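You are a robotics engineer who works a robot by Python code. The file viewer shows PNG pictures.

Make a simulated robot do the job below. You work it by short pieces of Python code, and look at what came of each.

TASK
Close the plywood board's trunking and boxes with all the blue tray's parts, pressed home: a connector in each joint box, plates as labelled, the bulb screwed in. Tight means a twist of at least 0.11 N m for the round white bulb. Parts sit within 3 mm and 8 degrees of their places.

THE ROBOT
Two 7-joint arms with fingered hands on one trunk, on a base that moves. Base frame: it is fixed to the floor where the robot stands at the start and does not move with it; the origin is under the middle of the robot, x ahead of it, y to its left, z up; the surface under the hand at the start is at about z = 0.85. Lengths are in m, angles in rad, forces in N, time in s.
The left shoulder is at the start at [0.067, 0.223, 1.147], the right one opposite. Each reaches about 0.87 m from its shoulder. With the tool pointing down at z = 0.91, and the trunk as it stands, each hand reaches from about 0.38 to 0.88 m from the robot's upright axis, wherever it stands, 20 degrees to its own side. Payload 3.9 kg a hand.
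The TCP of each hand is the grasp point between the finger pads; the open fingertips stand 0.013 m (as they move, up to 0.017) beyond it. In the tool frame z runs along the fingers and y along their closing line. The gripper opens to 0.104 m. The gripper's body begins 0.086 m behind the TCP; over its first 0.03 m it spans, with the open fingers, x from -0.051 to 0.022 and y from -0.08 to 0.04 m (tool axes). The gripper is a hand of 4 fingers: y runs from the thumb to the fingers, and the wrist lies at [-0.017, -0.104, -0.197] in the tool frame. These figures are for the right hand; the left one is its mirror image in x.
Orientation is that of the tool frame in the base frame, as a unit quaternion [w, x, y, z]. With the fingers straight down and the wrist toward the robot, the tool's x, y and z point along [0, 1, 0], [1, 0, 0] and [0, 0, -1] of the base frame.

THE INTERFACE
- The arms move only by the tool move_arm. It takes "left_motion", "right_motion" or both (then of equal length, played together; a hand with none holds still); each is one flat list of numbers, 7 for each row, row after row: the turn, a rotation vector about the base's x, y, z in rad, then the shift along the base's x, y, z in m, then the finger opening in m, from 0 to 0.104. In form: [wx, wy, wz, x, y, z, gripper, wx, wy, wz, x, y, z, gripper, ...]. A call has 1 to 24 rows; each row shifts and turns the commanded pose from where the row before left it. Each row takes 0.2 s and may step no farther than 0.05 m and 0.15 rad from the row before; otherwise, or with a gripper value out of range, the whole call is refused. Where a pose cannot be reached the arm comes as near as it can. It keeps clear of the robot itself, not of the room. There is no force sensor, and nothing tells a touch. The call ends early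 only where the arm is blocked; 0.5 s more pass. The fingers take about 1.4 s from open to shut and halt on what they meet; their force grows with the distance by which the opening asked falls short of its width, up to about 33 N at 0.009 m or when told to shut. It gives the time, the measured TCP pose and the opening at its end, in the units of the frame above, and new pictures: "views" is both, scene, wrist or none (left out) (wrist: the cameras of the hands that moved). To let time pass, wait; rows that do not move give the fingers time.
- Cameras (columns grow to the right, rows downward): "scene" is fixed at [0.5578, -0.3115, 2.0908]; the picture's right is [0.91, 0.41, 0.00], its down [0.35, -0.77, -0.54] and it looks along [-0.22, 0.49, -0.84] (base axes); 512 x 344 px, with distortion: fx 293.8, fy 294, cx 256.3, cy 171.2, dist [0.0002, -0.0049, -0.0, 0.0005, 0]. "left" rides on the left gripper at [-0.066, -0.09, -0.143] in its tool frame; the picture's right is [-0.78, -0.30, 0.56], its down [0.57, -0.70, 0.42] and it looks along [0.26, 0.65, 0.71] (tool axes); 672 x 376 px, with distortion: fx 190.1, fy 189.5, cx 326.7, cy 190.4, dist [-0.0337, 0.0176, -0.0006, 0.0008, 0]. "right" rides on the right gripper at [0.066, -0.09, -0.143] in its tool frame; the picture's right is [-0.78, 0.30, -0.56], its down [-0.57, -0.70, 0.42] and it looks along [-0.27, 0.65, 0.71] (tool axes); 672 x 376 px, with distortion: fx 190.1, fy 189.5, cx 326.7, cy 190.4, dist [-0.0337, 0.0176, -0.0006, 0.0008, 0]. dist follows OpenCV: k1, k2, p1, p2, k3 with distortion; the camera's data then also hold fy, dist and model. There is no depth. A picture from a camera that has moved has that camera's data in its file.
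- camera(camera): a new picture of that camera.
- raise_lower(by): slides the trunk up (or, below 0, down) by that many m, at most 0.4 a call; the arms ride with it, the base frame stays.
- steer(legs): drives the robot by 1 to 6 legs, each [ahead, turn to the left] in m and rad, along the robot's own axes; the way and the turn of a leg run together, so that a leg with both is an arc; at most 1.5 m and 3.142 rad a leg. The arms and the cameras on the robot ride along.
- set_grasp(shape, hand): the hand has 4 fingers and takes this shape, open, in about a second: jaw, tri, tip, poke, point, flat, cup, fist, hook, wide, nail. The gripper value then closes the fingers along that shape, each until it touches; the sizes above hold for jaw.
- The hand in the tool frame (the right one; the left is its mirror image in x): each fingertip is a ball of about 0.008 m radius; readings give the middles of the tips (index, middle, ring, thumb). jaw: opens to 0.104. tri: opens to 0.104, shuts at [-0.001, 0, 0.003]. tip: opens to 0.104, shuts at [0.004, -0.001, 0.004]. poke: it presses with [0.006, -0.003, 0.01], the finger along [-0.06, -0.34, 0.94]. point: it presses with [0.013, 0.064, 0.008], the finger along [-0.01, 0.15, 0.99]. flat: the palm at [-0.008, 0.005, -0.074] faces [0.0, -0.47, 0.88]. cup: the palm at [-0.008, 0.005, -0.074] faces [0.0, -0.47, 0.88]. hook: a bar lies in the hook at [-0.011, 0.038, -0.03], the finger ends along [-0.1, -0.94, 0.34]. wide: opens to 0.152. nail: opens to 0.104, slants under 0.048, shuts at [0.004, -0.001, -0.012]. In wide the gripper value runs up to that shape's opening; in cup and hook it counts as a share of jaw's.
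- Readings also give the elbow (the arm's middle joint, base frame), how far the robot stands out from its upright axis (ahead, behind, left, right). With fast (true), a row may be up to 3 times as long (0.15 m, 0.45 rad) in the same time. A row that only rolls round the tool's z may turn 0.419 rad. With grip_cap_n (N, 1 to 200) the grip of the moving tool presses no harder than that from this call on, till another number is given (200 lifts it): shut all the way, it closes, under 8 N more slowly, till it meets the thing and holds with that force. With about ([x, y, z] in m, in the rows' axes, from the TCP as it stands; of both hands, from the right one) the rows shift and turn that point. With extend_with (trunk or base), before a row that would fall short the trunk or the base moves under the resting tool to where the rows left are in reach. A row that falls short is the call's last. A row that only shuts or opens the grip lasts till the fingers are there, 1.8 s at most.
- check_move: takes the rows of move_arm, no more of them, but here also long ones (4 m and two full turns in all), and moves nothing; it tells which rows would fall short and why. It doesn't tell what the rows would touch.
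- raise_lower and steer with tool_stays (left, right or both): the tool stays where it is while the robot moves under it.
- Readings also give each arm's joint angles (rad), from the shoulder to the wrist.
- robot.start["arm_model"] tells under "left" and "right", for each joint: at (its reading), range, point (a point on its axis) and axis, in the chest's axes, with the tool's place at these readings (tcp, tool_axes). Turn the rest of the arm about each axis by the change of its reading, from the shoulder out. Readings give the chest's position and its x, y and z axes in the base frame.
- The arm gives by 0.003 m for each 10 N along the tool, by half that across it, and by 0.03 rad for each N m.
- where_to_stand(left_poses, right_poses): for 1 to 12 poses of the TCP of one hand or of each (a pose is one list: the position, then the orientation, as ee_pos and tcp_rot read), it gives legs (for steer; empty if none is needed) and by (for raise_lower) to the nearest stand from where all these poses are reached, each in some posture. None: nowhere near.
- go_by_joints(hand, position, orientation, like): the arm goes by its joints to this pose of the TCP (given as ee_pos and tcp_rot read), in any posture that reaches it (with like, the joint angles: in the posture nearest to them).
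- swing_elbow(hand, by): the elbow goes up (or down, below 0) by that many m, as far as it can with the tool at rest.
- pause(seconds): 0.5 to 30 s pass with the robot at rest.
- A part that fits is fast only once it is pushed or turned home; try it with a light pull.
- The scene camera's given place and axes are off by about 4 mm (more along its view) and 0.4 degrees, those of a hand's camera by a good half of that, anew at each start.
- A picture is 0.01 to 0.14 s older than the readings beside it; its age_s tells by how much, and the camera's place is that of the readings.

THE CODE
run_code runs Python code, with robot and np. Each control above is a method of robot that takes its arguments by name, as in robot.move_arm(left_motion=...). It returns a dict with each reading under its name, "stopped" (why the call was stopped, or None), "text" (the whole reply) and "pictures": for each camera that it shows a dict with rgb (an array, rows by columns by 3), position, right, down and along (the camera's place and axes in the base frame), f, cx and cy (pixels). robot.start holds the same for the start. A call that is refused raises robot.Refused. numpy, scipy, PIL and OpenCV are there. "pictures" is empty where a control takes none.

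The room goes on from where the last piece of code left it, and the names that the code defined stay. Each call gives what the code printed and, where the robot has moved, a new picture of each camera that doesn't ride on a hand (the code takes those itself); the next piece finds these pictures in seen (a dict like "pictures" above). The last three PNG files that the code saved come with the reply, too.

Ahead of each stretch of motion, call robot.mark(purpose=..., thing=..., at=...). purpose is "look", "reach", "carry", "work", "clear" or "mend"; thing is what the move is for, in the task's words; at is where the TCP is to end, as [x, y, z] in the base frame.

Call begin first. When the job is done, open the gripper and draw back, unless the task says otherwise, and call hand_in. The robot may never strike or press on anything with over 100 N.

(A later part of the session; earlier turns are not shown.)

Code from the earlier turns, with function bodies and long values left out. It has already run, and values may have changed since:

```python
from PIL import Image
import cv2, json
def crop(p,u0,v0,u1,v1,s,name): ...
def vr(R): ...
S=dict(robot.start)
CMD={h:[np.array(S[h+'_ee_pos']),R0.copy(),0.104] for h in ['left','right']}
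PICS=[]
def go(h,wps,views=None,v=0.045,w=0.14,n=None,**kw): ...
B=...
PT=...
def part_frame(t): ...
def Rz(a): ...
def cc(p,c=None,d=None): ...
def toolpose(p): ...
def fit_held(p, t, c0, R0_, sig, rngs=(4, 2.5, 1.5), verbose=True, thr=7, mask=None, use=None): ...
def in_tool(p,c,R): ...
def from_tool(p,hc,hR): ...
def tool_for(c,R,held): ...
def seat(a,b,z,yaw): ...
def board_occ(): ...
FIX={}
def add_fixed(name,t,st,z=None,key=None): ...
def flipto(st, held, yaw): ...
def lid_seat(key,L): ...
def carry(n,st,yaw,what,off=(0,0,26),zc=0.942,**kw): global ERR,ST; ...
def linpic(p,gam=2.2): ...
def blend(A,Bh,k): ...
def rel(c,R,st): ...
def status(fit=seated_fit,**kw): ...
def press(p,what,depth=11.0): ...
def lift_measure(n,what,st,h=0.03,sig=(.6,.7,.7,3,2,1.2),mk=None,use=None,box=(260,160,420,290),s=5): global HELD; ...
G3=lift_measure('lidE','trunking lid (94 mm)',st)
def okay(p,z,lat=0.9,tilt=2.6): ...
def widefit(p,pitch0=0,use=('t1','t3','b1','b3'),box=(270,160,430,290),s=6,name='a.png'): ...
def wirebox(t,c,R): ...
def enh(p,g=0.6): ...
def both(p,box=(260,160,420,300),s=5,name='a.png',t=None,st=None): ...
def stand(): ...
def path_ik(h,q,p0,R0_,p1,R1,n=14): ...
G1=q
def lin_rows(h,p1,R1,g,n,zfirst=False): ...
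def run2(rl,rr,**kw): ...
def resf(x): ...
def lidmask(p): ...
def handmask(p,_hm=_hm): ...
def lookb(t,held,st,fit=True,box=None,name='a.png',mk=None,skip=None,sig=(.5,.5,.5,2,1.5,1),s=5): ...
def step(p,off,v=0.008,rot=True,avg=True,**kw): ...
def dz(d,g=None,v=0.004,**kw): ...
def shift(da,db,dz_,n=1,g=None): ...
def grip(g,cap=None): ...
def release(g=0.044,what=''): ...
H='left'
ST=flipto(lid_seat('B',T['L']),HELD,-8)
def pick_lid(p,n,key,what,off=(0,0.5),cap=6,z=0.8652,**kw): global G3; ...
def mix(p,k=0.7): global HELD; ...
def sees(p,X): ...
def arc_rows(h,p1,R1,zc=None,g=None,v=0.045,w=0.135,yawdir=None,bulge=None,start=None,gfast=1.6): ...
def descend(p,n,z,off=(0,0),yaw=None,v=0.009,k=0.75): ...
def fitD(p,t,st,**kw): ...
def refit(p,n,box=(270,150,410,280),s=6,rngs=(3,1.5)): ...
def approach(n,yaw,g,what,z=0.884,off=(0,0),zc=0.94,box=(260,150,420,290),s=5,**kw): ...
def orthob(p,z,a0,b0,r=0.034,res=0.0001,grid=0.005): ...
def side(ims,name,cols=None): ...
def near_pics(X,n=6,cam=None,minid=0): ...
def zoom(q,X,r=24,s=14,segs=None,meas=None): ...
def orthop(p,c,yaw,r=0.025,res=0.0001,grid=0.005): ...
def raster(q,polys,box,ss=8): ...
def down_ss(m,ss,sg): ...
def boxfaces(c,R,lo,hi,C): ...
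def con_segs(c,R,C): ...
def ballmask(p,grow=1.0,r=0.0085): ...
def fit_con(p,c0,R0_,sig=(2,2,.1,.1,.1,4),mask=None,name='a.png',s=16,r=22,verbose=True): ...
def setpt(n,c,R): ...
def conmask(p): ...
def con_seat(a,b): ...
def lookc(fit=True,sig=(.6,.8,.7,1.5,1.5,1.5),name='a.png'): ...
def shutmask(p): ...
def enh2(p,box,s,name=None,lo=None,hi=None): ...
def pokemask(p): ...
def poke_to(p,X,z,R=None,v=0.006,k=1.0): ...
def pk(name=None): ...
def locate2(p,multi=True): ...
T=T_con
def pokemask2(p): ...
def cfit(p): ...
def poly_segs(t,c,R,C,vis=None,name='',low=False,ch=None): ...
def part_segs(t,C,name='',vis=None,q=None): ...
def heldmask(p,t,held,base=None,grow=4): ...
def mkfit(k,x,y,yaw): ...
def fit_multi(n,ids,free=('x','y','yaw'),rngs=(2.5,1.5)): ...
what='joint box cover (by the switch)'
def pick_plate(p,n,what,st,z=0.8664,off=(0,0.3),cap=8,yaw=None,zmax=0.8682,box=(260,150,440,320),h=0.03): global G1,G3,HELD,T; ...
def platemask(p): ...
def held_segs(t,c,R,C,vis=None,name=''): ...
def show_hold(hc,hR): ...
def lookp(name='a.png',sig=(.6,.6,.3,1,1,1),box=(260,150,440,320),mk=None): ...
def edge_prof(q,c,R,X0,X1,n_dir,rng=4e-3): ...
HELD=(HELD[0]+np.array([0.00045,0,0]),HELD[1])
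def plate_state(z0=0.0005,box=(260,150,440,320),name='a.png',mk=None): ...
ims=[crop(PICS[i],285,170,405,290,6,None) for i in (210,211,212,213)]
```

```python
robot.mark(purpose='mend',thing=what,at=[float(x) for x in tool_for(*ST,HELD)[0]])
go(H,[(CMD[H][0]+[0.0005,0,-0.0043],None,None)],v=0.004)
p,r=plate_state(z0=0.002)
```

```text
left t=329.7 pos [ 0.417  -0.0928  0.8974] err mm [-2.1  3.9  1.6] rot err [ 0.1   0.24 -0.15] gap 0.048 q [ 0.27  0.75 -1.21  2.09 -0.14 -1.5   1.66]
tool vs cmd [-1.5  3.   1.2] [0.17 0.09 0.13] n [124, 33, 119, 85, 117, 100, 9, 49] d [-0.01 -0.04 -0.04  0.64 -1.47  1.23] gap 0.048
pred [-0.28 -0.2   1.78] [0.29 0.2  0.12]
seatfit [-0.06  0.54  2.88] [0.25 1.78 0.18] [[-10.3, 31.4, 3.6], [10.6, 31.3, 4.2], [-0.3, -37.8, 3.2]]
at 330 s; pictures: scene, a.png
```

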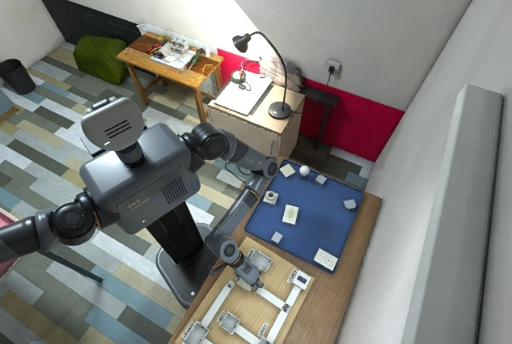

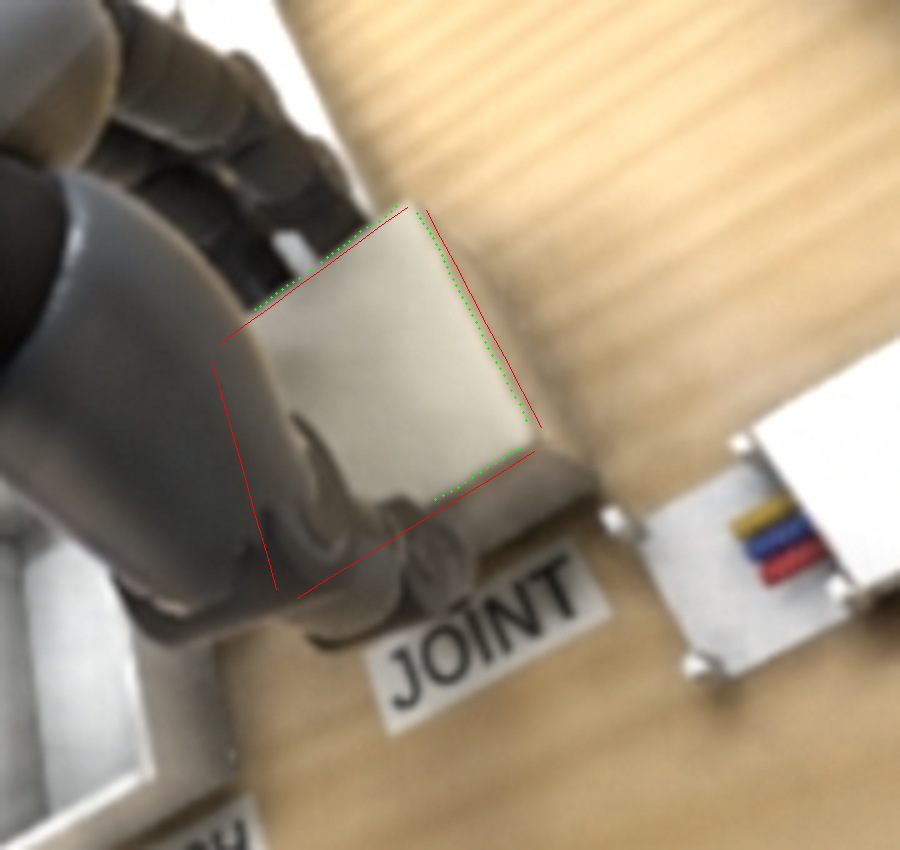

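```python
dz(-2.0)
p,r=plate_state(z0=0.002)
```

```text
left t=330.1 pos [ 0.4169 -0.0927  0.8969] err mm [-2.2  4.   3.1] rot err [ 0.01  0.17 -0.15] gap 0.048 q [ 0.27  0.75 -1.21  2.09 -0.15 -1.49  1.66]
tool vs cmd [-1.5  3.3  2.6] [ 0.07 -0.03  0.12] n [124, 33, 118, 86, 118, 100, 9, 50] d [ 0.   -0.08 -0.02  0.47 -1.72 -0.21] gap 0.048
pred [-0.33  0.02  1.22] [0.2  0.07 0.1 ]
seatfit [-0.08  0.58  2.6 ] [0.12 1.7  0.19] [[-10.3, 31.4, 3.6], [10.6, 31.3, 4.2], [-0.3, -37.8, 3.2]]
at 330 s; pictures: scene, a.png
```

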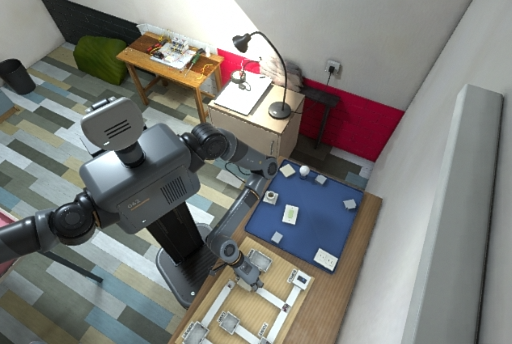

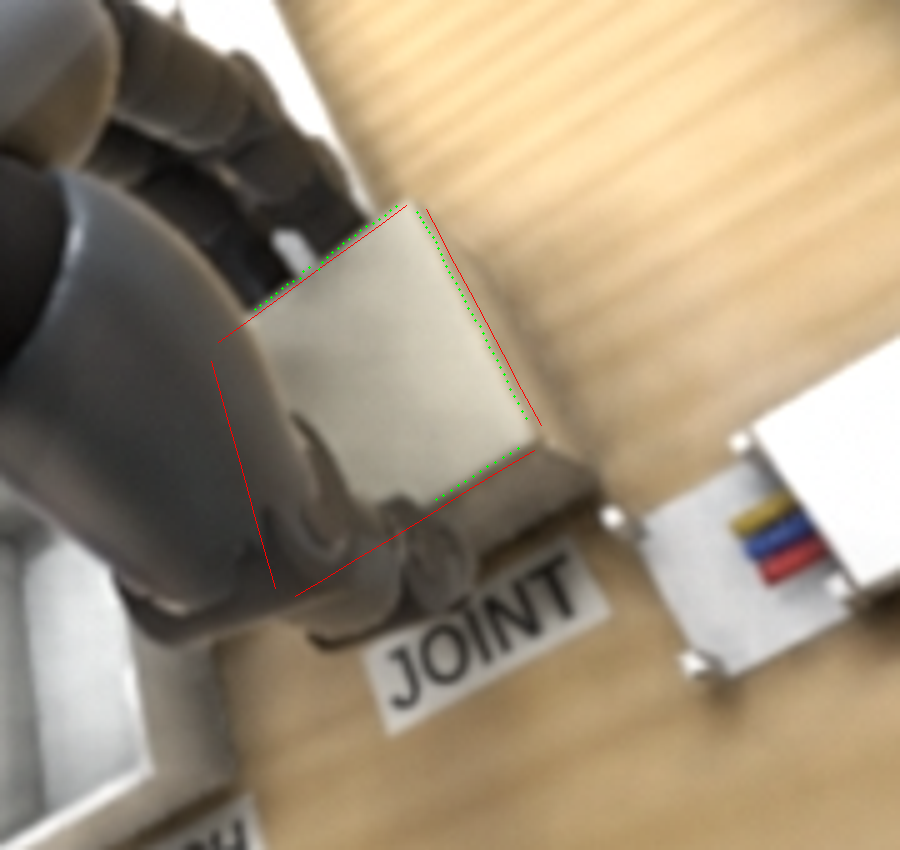

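```python
ims=[]
for i in (210,211,212,len(PICS)-1):
    q=PICS[i]; a=np.asarray(q['rgb']).astype(float)[185:275,310:400]
    a=np.clip((a-30)/(230-30),0,1)**0.6*255
    ims.append(Image.fromarray(a.astype(np.uint8)).resize((720,720),Image.LANCZOS))
side(ims,'a.png',2)
print(FIX.keys())
```

```text
dict_keys(['lidC', 'lidG', 'lidE', 'lidB', 'lidH', 'lidD', 'lidA', 'lidF'])
at 330 s; pictures: a.png
```

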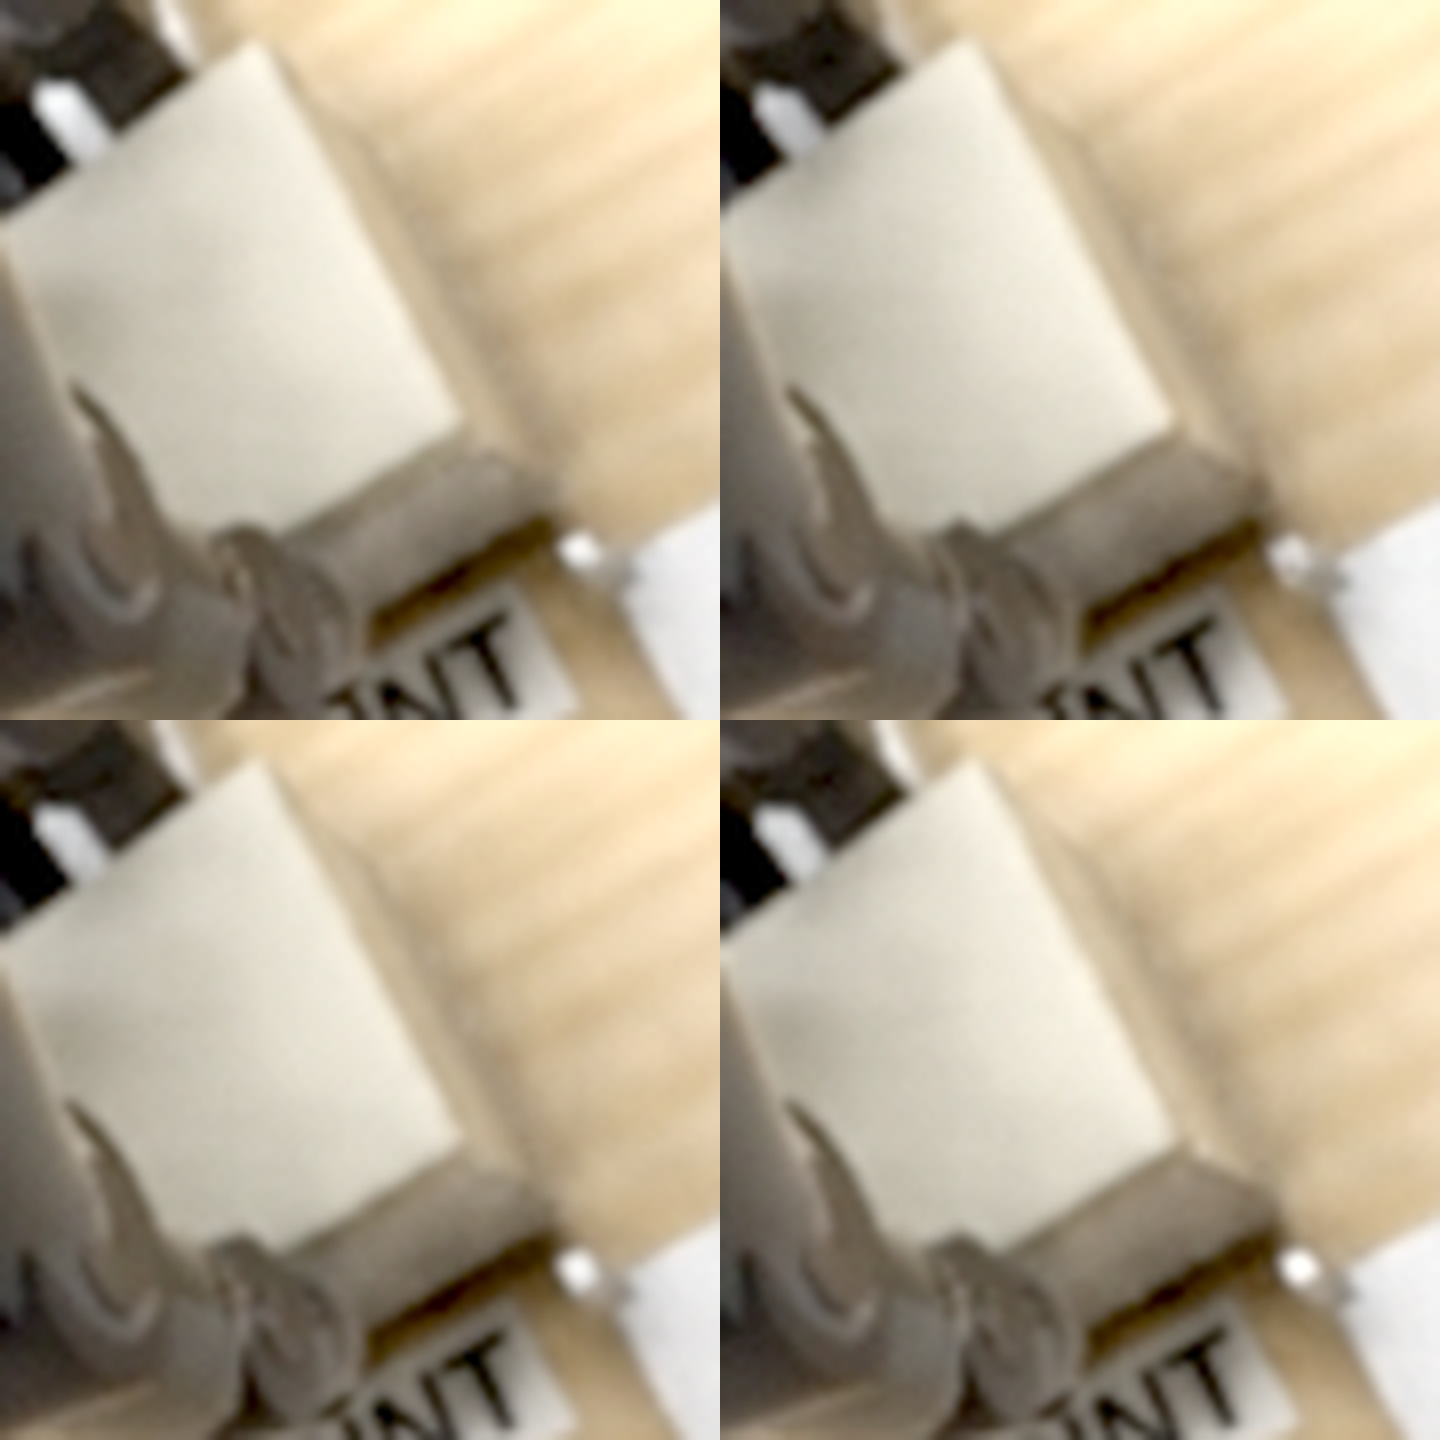

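```python
robot.mark(purpose='work',thing=what,at=[float(x) for x in tool_for(*ST,HELD)[0]])
z0c=CMD[H][0][2]; print(z0c)
dz(-10.5,v=0.003)
p,r=plate_state(z0=0.002)
dz(10.5+2.0,v=0.004)
p,r=plate_state(z0=0.002)
ims=[]
for i in (212,len(PICS)-3,len(PICS)-2,len(PICS)-1):
    q=PICS[i]; a=np.asarray(q['rgb']).astype(float)[185:275,310:400]
    a=np.clip((a-30)/(230-30),0,1)**0.6*255
    ims.append(Image.fromarray(a.astype(np.uint8)).resize((720,720),Image.LANCZOS))
side(ims,'a.png',2)
```

```text
0.8937676484483205
left t=331.2 pos [ 0.4187 -0.0948  0.8937] err mm [-0.4  1.9 10.4] rot err [-0.27 -0.38  0.17] gap 0.0476 q [ 0.28  0.75 -1.22  2.07 -0.16 -1.48  1.68]
tool vs cmd [-0.1  2.1 10.5] [-0.31 -0.48  0.34] n [125, 33, 118, 85, 118, 99, 9, 50] d [-0.   -0.12 -0.05 -0.71  0.11  1.42] gap 0.0476
pred [ 1.22 -0.91 -1.45] [-0.11 -0.42  0.33]
seatfit [-0.01  0.34  2.25] [0.7  1.21 0.2 ] [[-8.8, 29.0, 4.3], [11.5, 28.8, 3.0], [1.4, -39.0, 2.2]]
left t=332.4 pos [ 0.4195 -0.094   0.8956] err mm [ 0.4  2.7 -0.2] rot err [ 0.07 -0.08  0.01] gap 0.0469 q [ 0.28  0.75 -1.22  2.08 -0.15 -1.49  1.67]
tool vs cmd [-1.   2.7  0.1] [ 0.11 -0.22  0.21] n [125, 32, 119, 86, 118, 99, 9, 50] d [ 0.02 -0.07 -0.03  0.36 -1.03  0.42] gap 0.0469
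pred [ 0.28 -0.48  0.7 ] [ 0.27 -0.11  0.2 ]
seatfit [0.   0.32 2.25] [0.61 1.17 0.25] [[-9.8, 30.2, 4.0], [11.7, 29.5, 3.8], [0.4, -38.0, 2.3]]
at 332 s; pictures: scene, a.png
```

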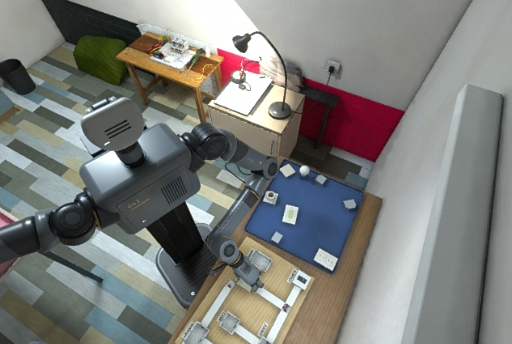

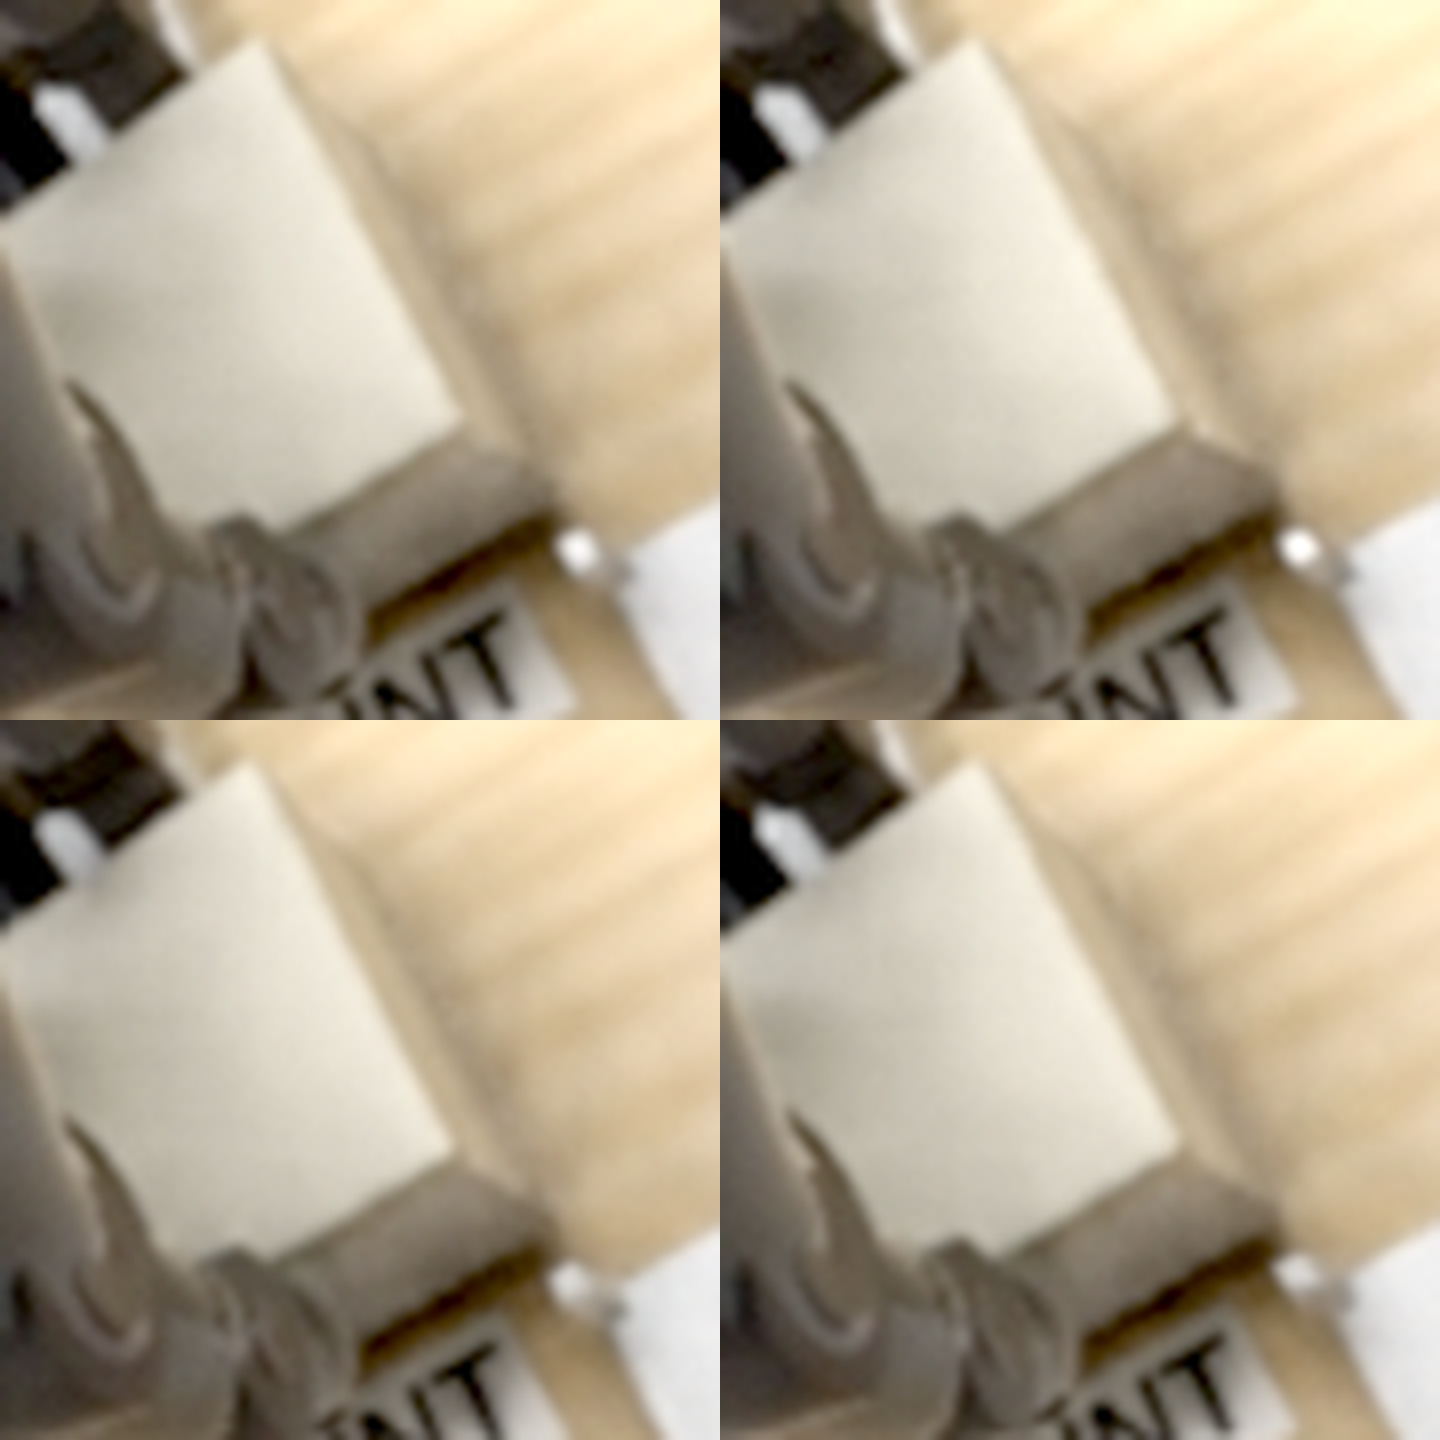

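```python
dz(2.2)
p,r=plate_state(z0=0.002)
```

```text
left t=333.0 pos [ 0.4192 -0.0939  0.896 ] err mm [ 0.1  2.8 -2. ] rot err [ 0.15 -0.17  0.01] gap 0.0468 q [ 0.27  0.75 -1.22  2.09 -0.15 -1.5   1.67]
tool vs cmd [-1.3  2.8 -1.6] [ 0.19 -0.19  0.16] n [125, 32, 118, 86, 118, 100, 9, 49] d [ 0.01 -0.06 -0.03  0.26 -1.03  0.37] gap 0.0468
pred [-0.06 -0.35  1.21] [ 0.34 -0.07  0.15]
seatfit [0.   0.34 2.13] [0.71 0.94 0.36] [[-9.7, 30.6, 3.6], [10.7, 31.0, 4.9], [0.4, -38.0, 2.3]]
at 333 s; pictures: scene, a.png
```

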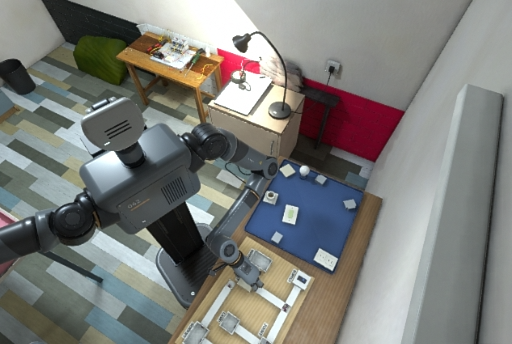

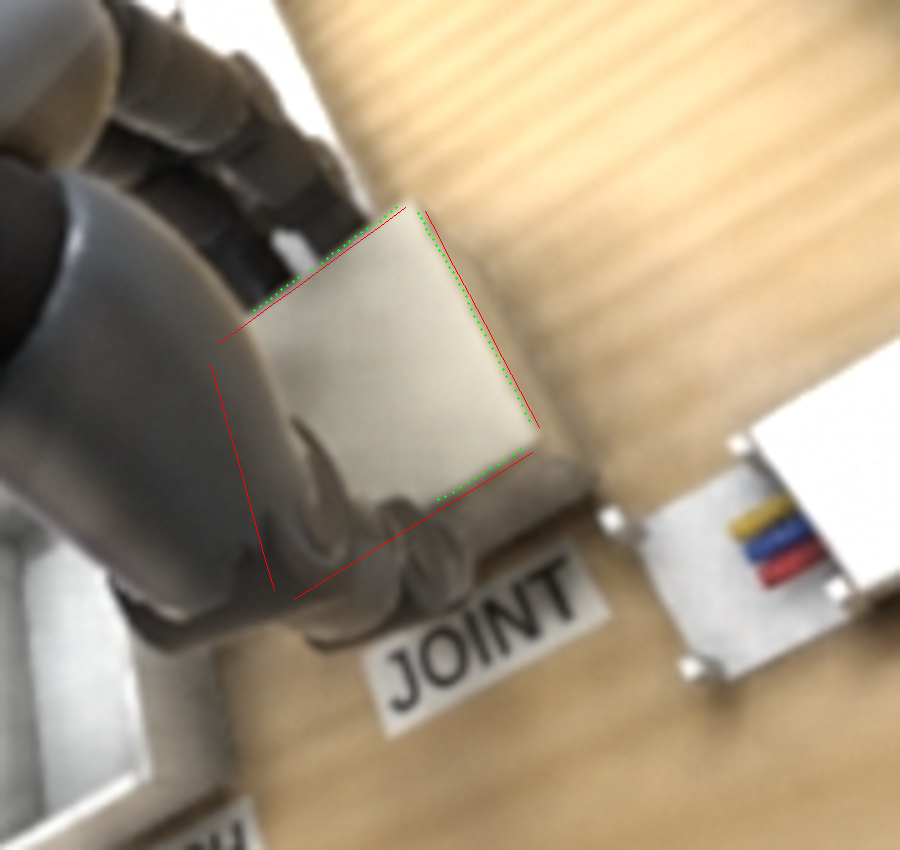

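```python
add_fixed('cov1',T,ST,0.8935)
release(0.068,what)
what='switch plate'
print(PT['switch'])
p=approach('switch',9.1,0.068,what,z=0.890,box=(240,130,440,320),s=5)
```

```text
left t=334.4 pos [ 0.4167 -0.0923  0.8993] err mm [-2.4  4.4  1.3] rot err [ 0.1   0.24 -0.15] gap 0.0682 q [ 0.27  0.75 -1.22  2.09 -0.14 -1.5   1.66]
{'x': np.float64(0.46577284590110585), 'y': np.float64(0.25576934125946266), 'yaw': np.float64(99.05486448441542), 'L': np.float64(0.0856161147097465), 'W': np.float64(0.057695749275939914), 'z': np.float64(0.8637493139106277), 'h': 0.003, 'k': 'plate', 'dn': 0.0075}
left t=337.3 pos [0.4635 0.2579 0.891 ] err mm [-4.   4.7  1. ] rot err [ 0.06  0.25 -0.09] gap 0.0682 q [-0.44  1.77 -0.82  2.17 -0.31 -0.78  2.41]
switch moved 0.0 -0.2 0.0 pts 41 tool vs cmd [-4.2  5.3  0.3] tips [[-11.0, 41.5, 4.4], [11.1, 42.5, 3.5], [0.5, -43.3, 2.5]]
at 337 s; pictures: scene, a.png
```

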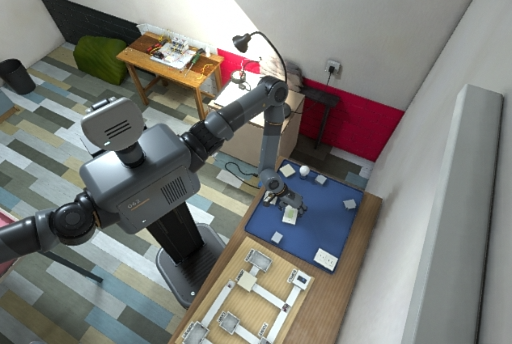

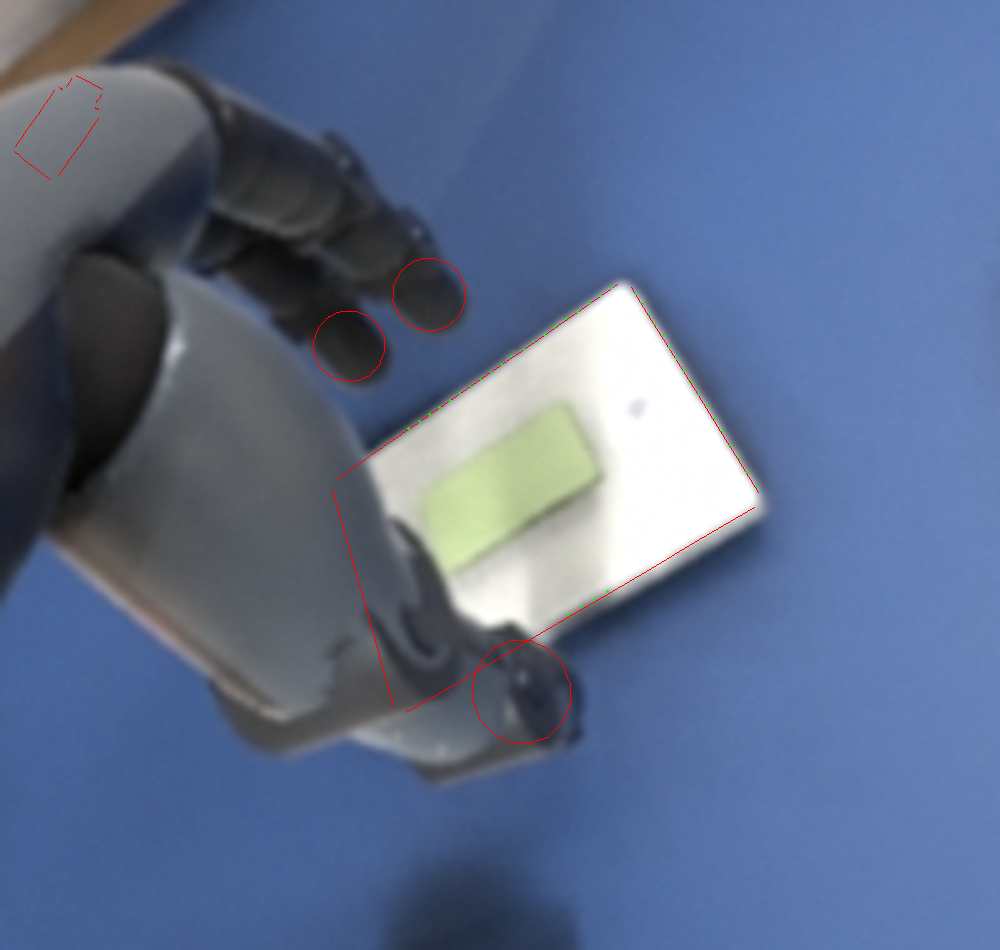

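```python
print(S['left_elbow'])
PZ=0.8919
st=seat(B['a2'],B['bsw'],PZ,0)
ok=pick_plate(p,'switch',what,st,box=(250,150,440,330))
print(HELD[0]*1e3,np.degrees(vr(HELD[1]@np.diag([1,-1,-1]))))
```

```text
[0.2751, 0.4355, 1.3754]
left t=338.3 pos [0.4666 0.2545 0.867 ] err mm [-2.9  3.3  0.6] rot err [ 0.14  0.34 -0.02] gap 0.0682 q [-0.4   1.65 -0.84  2.1  -0.3  -0.79  2.32]
at [0.467  0.2549 0.8677] [-2.5  3.8  1.3]
left t=339.4 pos [0.4664 0.2546 0.8669] err mm [-3.1  3.4  0.5] rot err [ 0.14  0.34 -0.02] gap 0.0548 q [-0.4   1.65 -0.84  2.1  -0.3  -0.79  2.33]
gap 0.0529 tool z 0.8677 vs cmd [-2.5  3.8  1.3] tips [[-9.9, 33.7, 4.3], [10.8, 34.6, 4.6], [-0.3, -35.5, 2.4]]
held dx [ 0.11 -0.9  -0.    0.02 -0.    0.22] sd [0.19 0.2  0.05 0.1  0.1  0.18] {'t1': (5, -0.53), 't2': (34, -0.02), 't3': (36, -0.11)}
in tool [ 0.89 -0.2   3.98] rot [-0.22 -0.19  0.09] k 90
left t=340.9 pos [0.4675 0.2542 0.8975] err mm [-2.   3.   1.1] rot err [ 0.14  0.34 -0.02] gap 0.0525 q [-0.45  1.79 -0.8   2.19 -0.28 -0.78  2.4 ]
held dx [-0.1   1.28 -0.29 -2.71 -0.11 -0.61] sd [0.21 0.39 0.61 0.73 0.46 0.23] {'t1': (18, 0.35), 't2': (34, 0.03), 't3': (36, 0.05)}
in tool [ 0.79 -1.48  4.27] rot [-0.1  -2.9  -0.52] k 90
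gap 0.0525 [[-9.9, 33.7, 4.3], [10.8, 34.6, 4.6], [-0.3, -35.5, 2.4]]
[ 0.78697059 -1.47639068  4.27206393] [-2.9036802  -0.09897715  0.52100959]
at 341 s; pictures: scene, a.png, b.png
```

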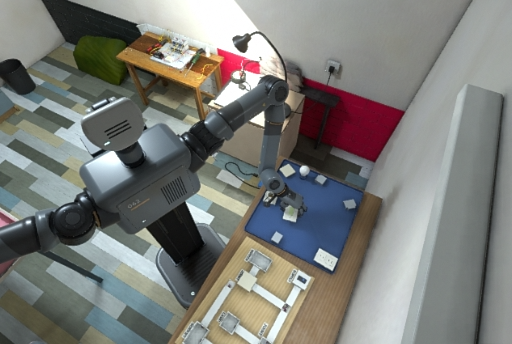

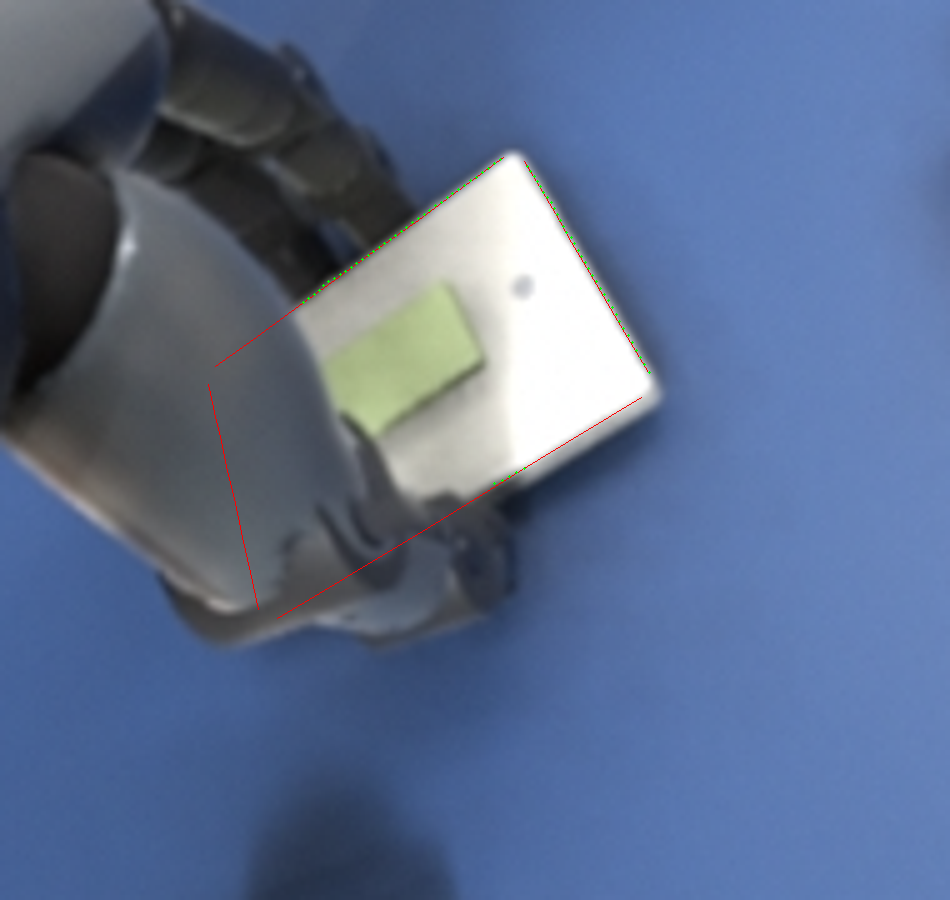

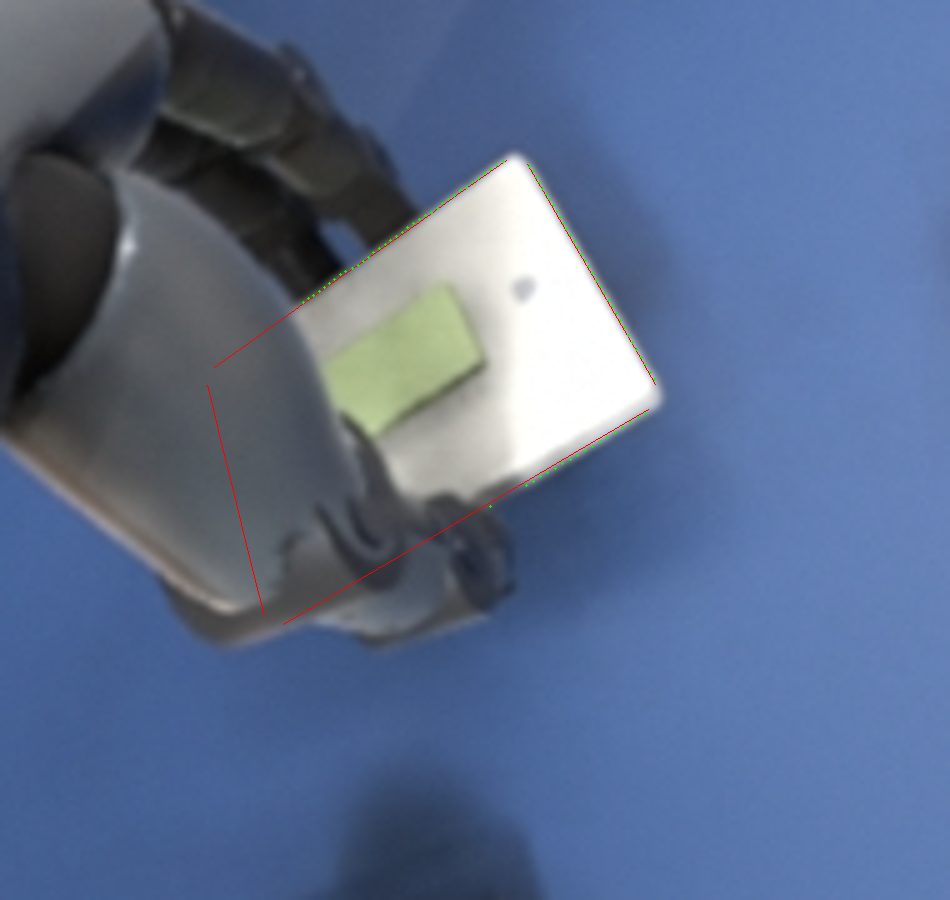

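```python
c,R=fit_held(G1,T,*part_frame(T),(3,4,.05,.1,.1,3),rngs=(5,2.5,1.5),mask=platemask(G1),use=('t2','t3')); H1=in_tool(G1,c,R); show_hold(*H1)
c,R=fit_held(G3,T,*from_tool(G3,*H1),(.3,.3,.4,.5,1,.5),rngs=(1.5,1.0),mask=platemask(G3),use=('t2','t3')); HELD=in_tool(G3,c,R); show_hold(*HELD)
carry('switch',st,-98,what,off=(1.6,-2.4,14),zc=0.935)
p=lookp(box=(250,150,440,330))
```

```text
held dx [ 0.1  -0.73  0.   -0.   -0.01  0.22] sd [0.19 0.23 0.05 0.1  0.1  0.18] {'t2': (34, 0.03), 't3': (36, -0.04)}
in tool [ 0.88 -0.37  3.97] rot [-0.22 -0.21  0.09] k 90
held dx [-0.07  0.06 -0.11  0.09 -0.6  -0.22] sd [0.17 0.25 0.31 0.46 0.39 0.2 ] {'t2': (34, 0.04), 't3': (36, -0.03)}
in tool [ 0.81 -0.44  4.09] rot [ 0.38 -0.12 -0.14] k 90
left t=344.8 pos [0.426  0.0037 0.911 ] err mm [-2.7  3.2  0.5] rot err [0.09 0.2  0.13] gap 0.0524 q [ 1.28  1.43 -2.19  2.21  0.78 -0.06  0.19]
tool vs cmd [-3.4  3.4 -0.1] [0.02 0.11 0.27] n [96, 154, 116, 36, 25] d [-0.02 -0.01 -0.13  0.02 -0.18  0.96] gap 0.0524
pred [-2.29  0.51 14.41] [0.01 0.11 0.27]
held dx [ 1.12 -0.45  0.04  1.35  0.31 -0.94] sd [0.2  0.28 0.28 0.58 0.55 0.41] {'t1': (8, -0.49), 't2': (19, -0.1), 't3': (34, -0.07)}
seen [-1.16  0.06 14.45] [ 1.36  0.43 -0.68]
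at 345 s; pictures: scene, a.png
```

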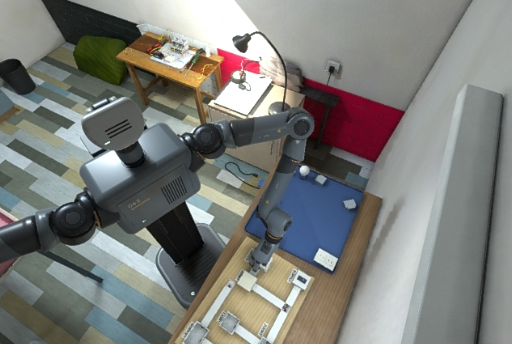

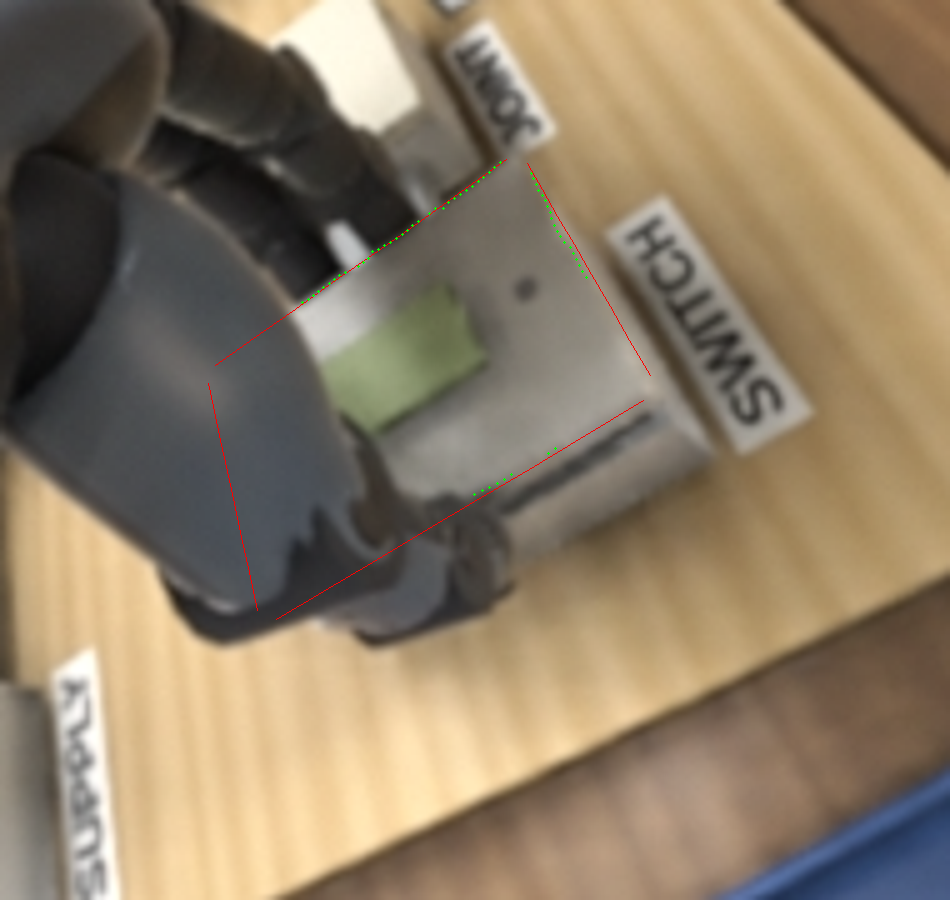

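```python
HELD=(HELD[0]+np.array([0.00045,0,0]),HELD[1])
step(p,(0,0,9.5),avg=False)
p=lookb(T,HELD,ST,fit=False)
```

```text
left t=345.5 pos [0.4281 0.0034 0.907 ] err mm [-2.3  3.6  1.4] rot err [ 0.23  0.3  -0.18] gap 0.0523 q [ 1.28  1.42 -2.2   2.19  0.78 -0.05  0.18]
tool vs cmd [-3.6  3.   0.6] [0.06 0.28 0.04] n [95, 144, 116, 34, 26] d [-0.03 -0.03 -0.09 -0.91 -0.31  0.52] gap 0.0523
pred [-0.07 -0.45 10.22] [ 0.01  0.17 -0.23]
at 345 s; pictures: scene
```

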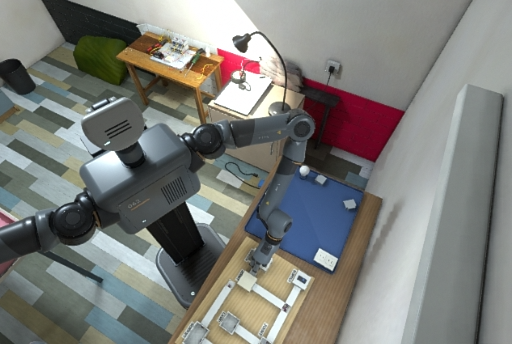

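```python
shift(0,0.3,-7.0,n=5)
p=lookp(box=(250,150,440,330))
```

```text
left t=346.8 pos [0.4282 0.0038 0.9014] err mm [-2.3  3.7  2.8] rot err [ 0.12  0.31 -0.3 ] gap 0.0524 q [ 1.25  1.4  -2.18  2.17  0.78 -0.04  0.18]
tool vs cmd [-3.3  3.7  1.3] [ 0.07  0.21 -0.  ] n [93, 150, 116, 25, 26] d [-0.04 -0.06 -0.03 -1.12  0.72  0.91] gap 0.0524
pred [0.09 0.57 3.85] [ 0.03  0.11 -0.27]
held dx [ 0.35 -0.76  0.05  1.19 -1.31 -1.02] sd [0.2  0.28 0.28 0.58 0.65 0.47] {'t1': (21, -0.55), 't2': (13, -0.04), 't3': (32, -0.05)}
seen [ 0.44 -0.19  3.9 ] [ 1.22 -1.2  -1.29]
at 347 s; pictures: scene, a.png
```

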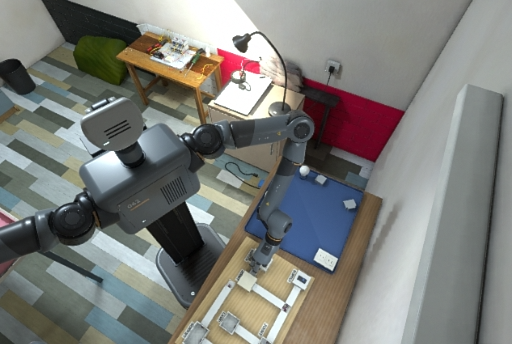

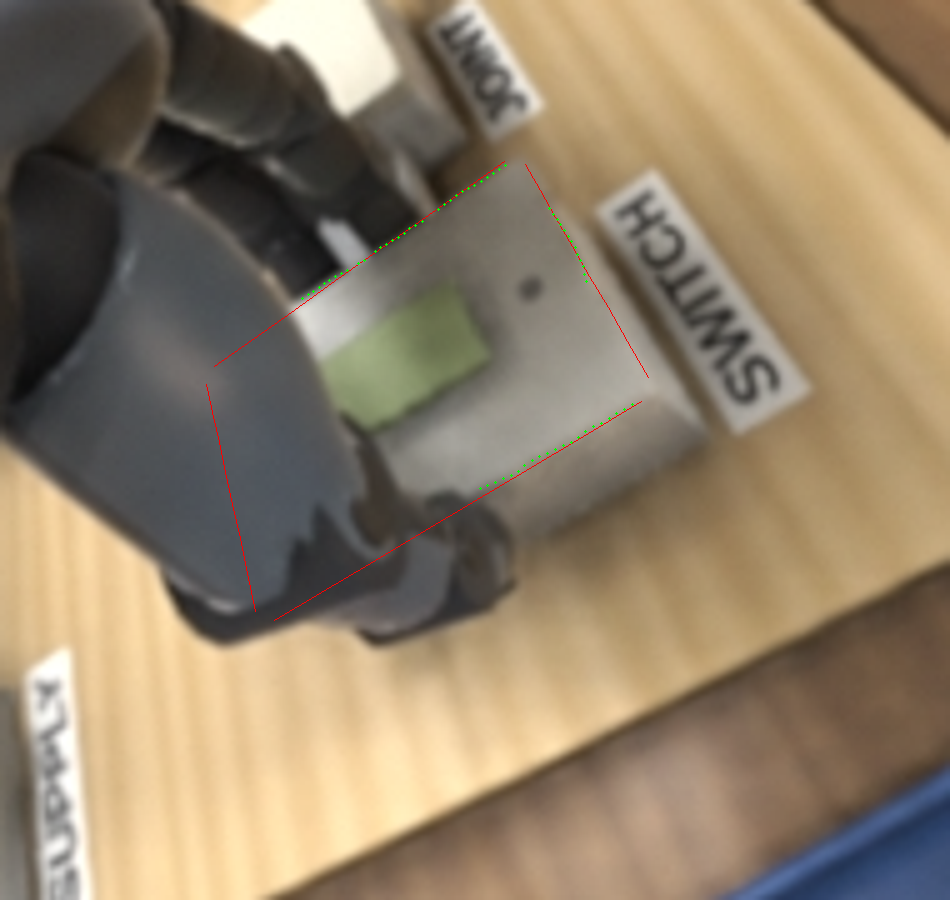

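```python
robot.mark(purpose='work',thing=what,at=[float(x) for x in tool_for(*ST,HELD)[0]])
dz(-14,v=0.003,grip_cap_n=22)
p,r=plate_state(z0=0.002,box=(250,150,440,330))
```

```text
left t=348.1 pos [0.4276 0.0019 0.894 ] err mm [-2.9  1.8  9.4] rot err [-0.25 -0.01 -0.18] gap 0.0499 q [ 1.19  1.4  -2.13  2.15  0.76 -0.05  0.18]
tool vs cmd [-3.9  2.1  9.6] [-0.32 -0.1   0.07] n [91, 167, 116, 21, 25] d [ 0.01 -0.06 -0.05 -0.56 -1.01 -0.11] gap 0.0499
pred [-0.28 -1.1  -1.81] [-0.32 -0.25 -0.2 ]
seatfit [0.45 0.02 2.89] [ 1.42 -0.38 -0.12] [[-9.2, 33.4, 3.9], [10.6, 33.6, 2.6], [1.0, -36.2, 3.0]]
at 348 s; pictures: scene, a.png
```

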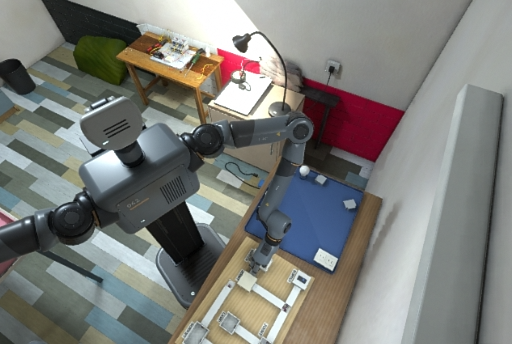

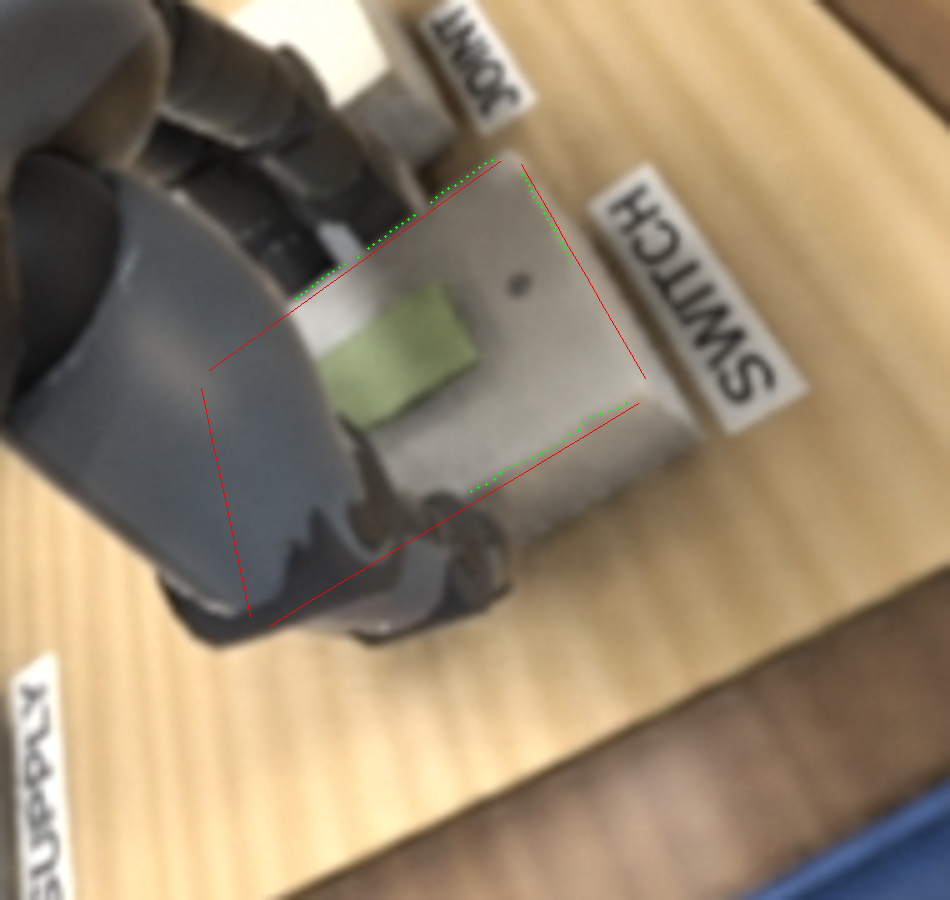

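```python
def sfit(q,z0=0.002,sig=(.25,.25,3,1,1,.3),use=None,T_=None,ST_=None,v=False):
    T_=T_ or T; ST_=ST_ or ST
    c,R=fit_held(q,dict(T_,ch='rgb'),ST_[0]+[0,0,z0],ST_[1],sig,rngs=(2.2,1.3),mask=platemask(q),thr=5,verbose=v,use=use); return rel(c,R,ST_)
def blob(q,u,v,r=4,dark=True):
    a=np.asarray(q['rgb']).astype(float).mean(2); u0,v0=int(round(u)),int(round(v)); w=a[v0-r:v0+r+1,u0-r:u0+r+1]
    yy,xx=np.mgrid[-r:r+1,-r:r+1]; ring=(np.maximum(abs(xx),abs(yy))==r); A=np.c_[np.ones(ring.sum()),xx[ring],yy[ring]]; k=np.linalg.lstsq(A,w[ring],rcond=None)[0]
    d=(k[0]+k[1]*xx+k[2]*yy-w)*(1 if dark else -1); d=np.clip(d-0.25*d.max(),0,None)
    return np.array([u0+(d*xx).sum()/d.sum(),v0+(d*yy).sum()/d.sum()])
def ray_of(q,uv):
    c_=cc(q); K=np.array([[c_['f'],0,c_['cx']],[0,c_['fy'],c_['cy']],[0,0,1.]]); n=cv2.undistortPoints(np.array([[uv]],float),K,np.array(c_['dist'],float))[0,0]
    d=np.array(c_['right'])*n[0]+np.array(c_['down'])*n[1]+np.array(c_['along']); return np.array(c_['position']),d
def hit(q,uv,z):
    o,d=ray_of(q,uv); return o+d*(z-o[2])/d[2]
for i in range(len(PICS)-6,len(PICS)):
    q=PICS[i]; uv=blob(q,355,207.5); uv=blob(q,*uv)
    print(i,q['t'],uv.round(2), 'tool z',toolpose(q)[0][2].round(4),'dot at z=.893:',(Rz(B['yaw']).T@(hit(q,uv,.893)-ST[0])*1e3).round(2), sfit(q) if i>=len(PICS)-2 else '')
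print(G1['id'],G3['id'])
uv=blob(G1,355,207.5); X=hit(G1,uv,.8637); c,R=from_tool(G1,*H1); print('dot in plate',(R.T@(X-c)*1e3).round(2))
```

```text
222 339.9 [354.08 206.89] tool z 0.8677 dot at z=.893: [ -2.78 213.65   1.1 ] 
223 340.9 [354.26 207.27] tool z 0.8969 dot at z=.893: [ 12.38 226.19   1.1 ] 
224 344.8 [354.76 207.38] tool z 0.9104 dot at z=.893: [-30.34  -8.9    1.1 ] 
225 345.5 [355.04 206.65] tool z 0.9062 dot at z=.893: [-30.18  -7.48   1.1 ] 
226 346.8 [355.73 207.3 ] tool z 0.8998 dot at z=.893: [-31.72  -1.29   1.1 ] (array([ 0.22, -0.05,  3.97]), array([ 1.  , -2.5 , -0.18]))
227 348.1 [353.34 206.59] tool z 0.8942 dot at z=.893: [-31.74  -1.3    1.1 ] (array([0.45, 0.02, 2.89]), array([ 1.42, -0.38, -0.12]))
222 223
dot in plate [-30.91  -1.14  -0.05]
at 348 s; pictures: none, as the robot has not moved
```

```python
def dotpos(q,u=355,v=207.5,z=.893):
    uv=blob(q,u,v); uv=blob(q,*uv); return uv.round(2),(Rz(B['yaw']).T@(hit(q,uv,z)-ST[0])*1e3).round(2)
dz(13.8,v=0.004)
p,r=plate_state(z0=0.002,box=(250,150,440,330)); print(dotpos(p))
```

```text
left t=349.2 pos [0.4277 0.0037 0.897 ] err mm [-2.8  3.6 -1.4] rot err [ 0.24  0.42 -0.18] gap 0.0489 q [ 1.23  1.4  -2.17  2.17  0.78 -0.04  0.18]
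tool vs cmd [-3.1  2.5 -2.1] [0.   0.37 0.02] n [95, 157, 116, 21, 26] d [-0.03 -0.04 -0.1   0.98 -1.46  0.72] gap 0.0489
pred [ 0.49 -0.6   0.25] [-0.06  0.26 -0.24]
seatfit [0.43 0.02 2.76] [ 1.47  0.22 -0.14] [[-9.2, 33.4, 3.9], [10.6, 33.6, 2.6], [1.4, -34.1, 2.9]]
(array([354.58, 206.93]), array([-31.3 ,  -1.27,   1.1 ]))
at 349 s; pictures: scene, a.png
```

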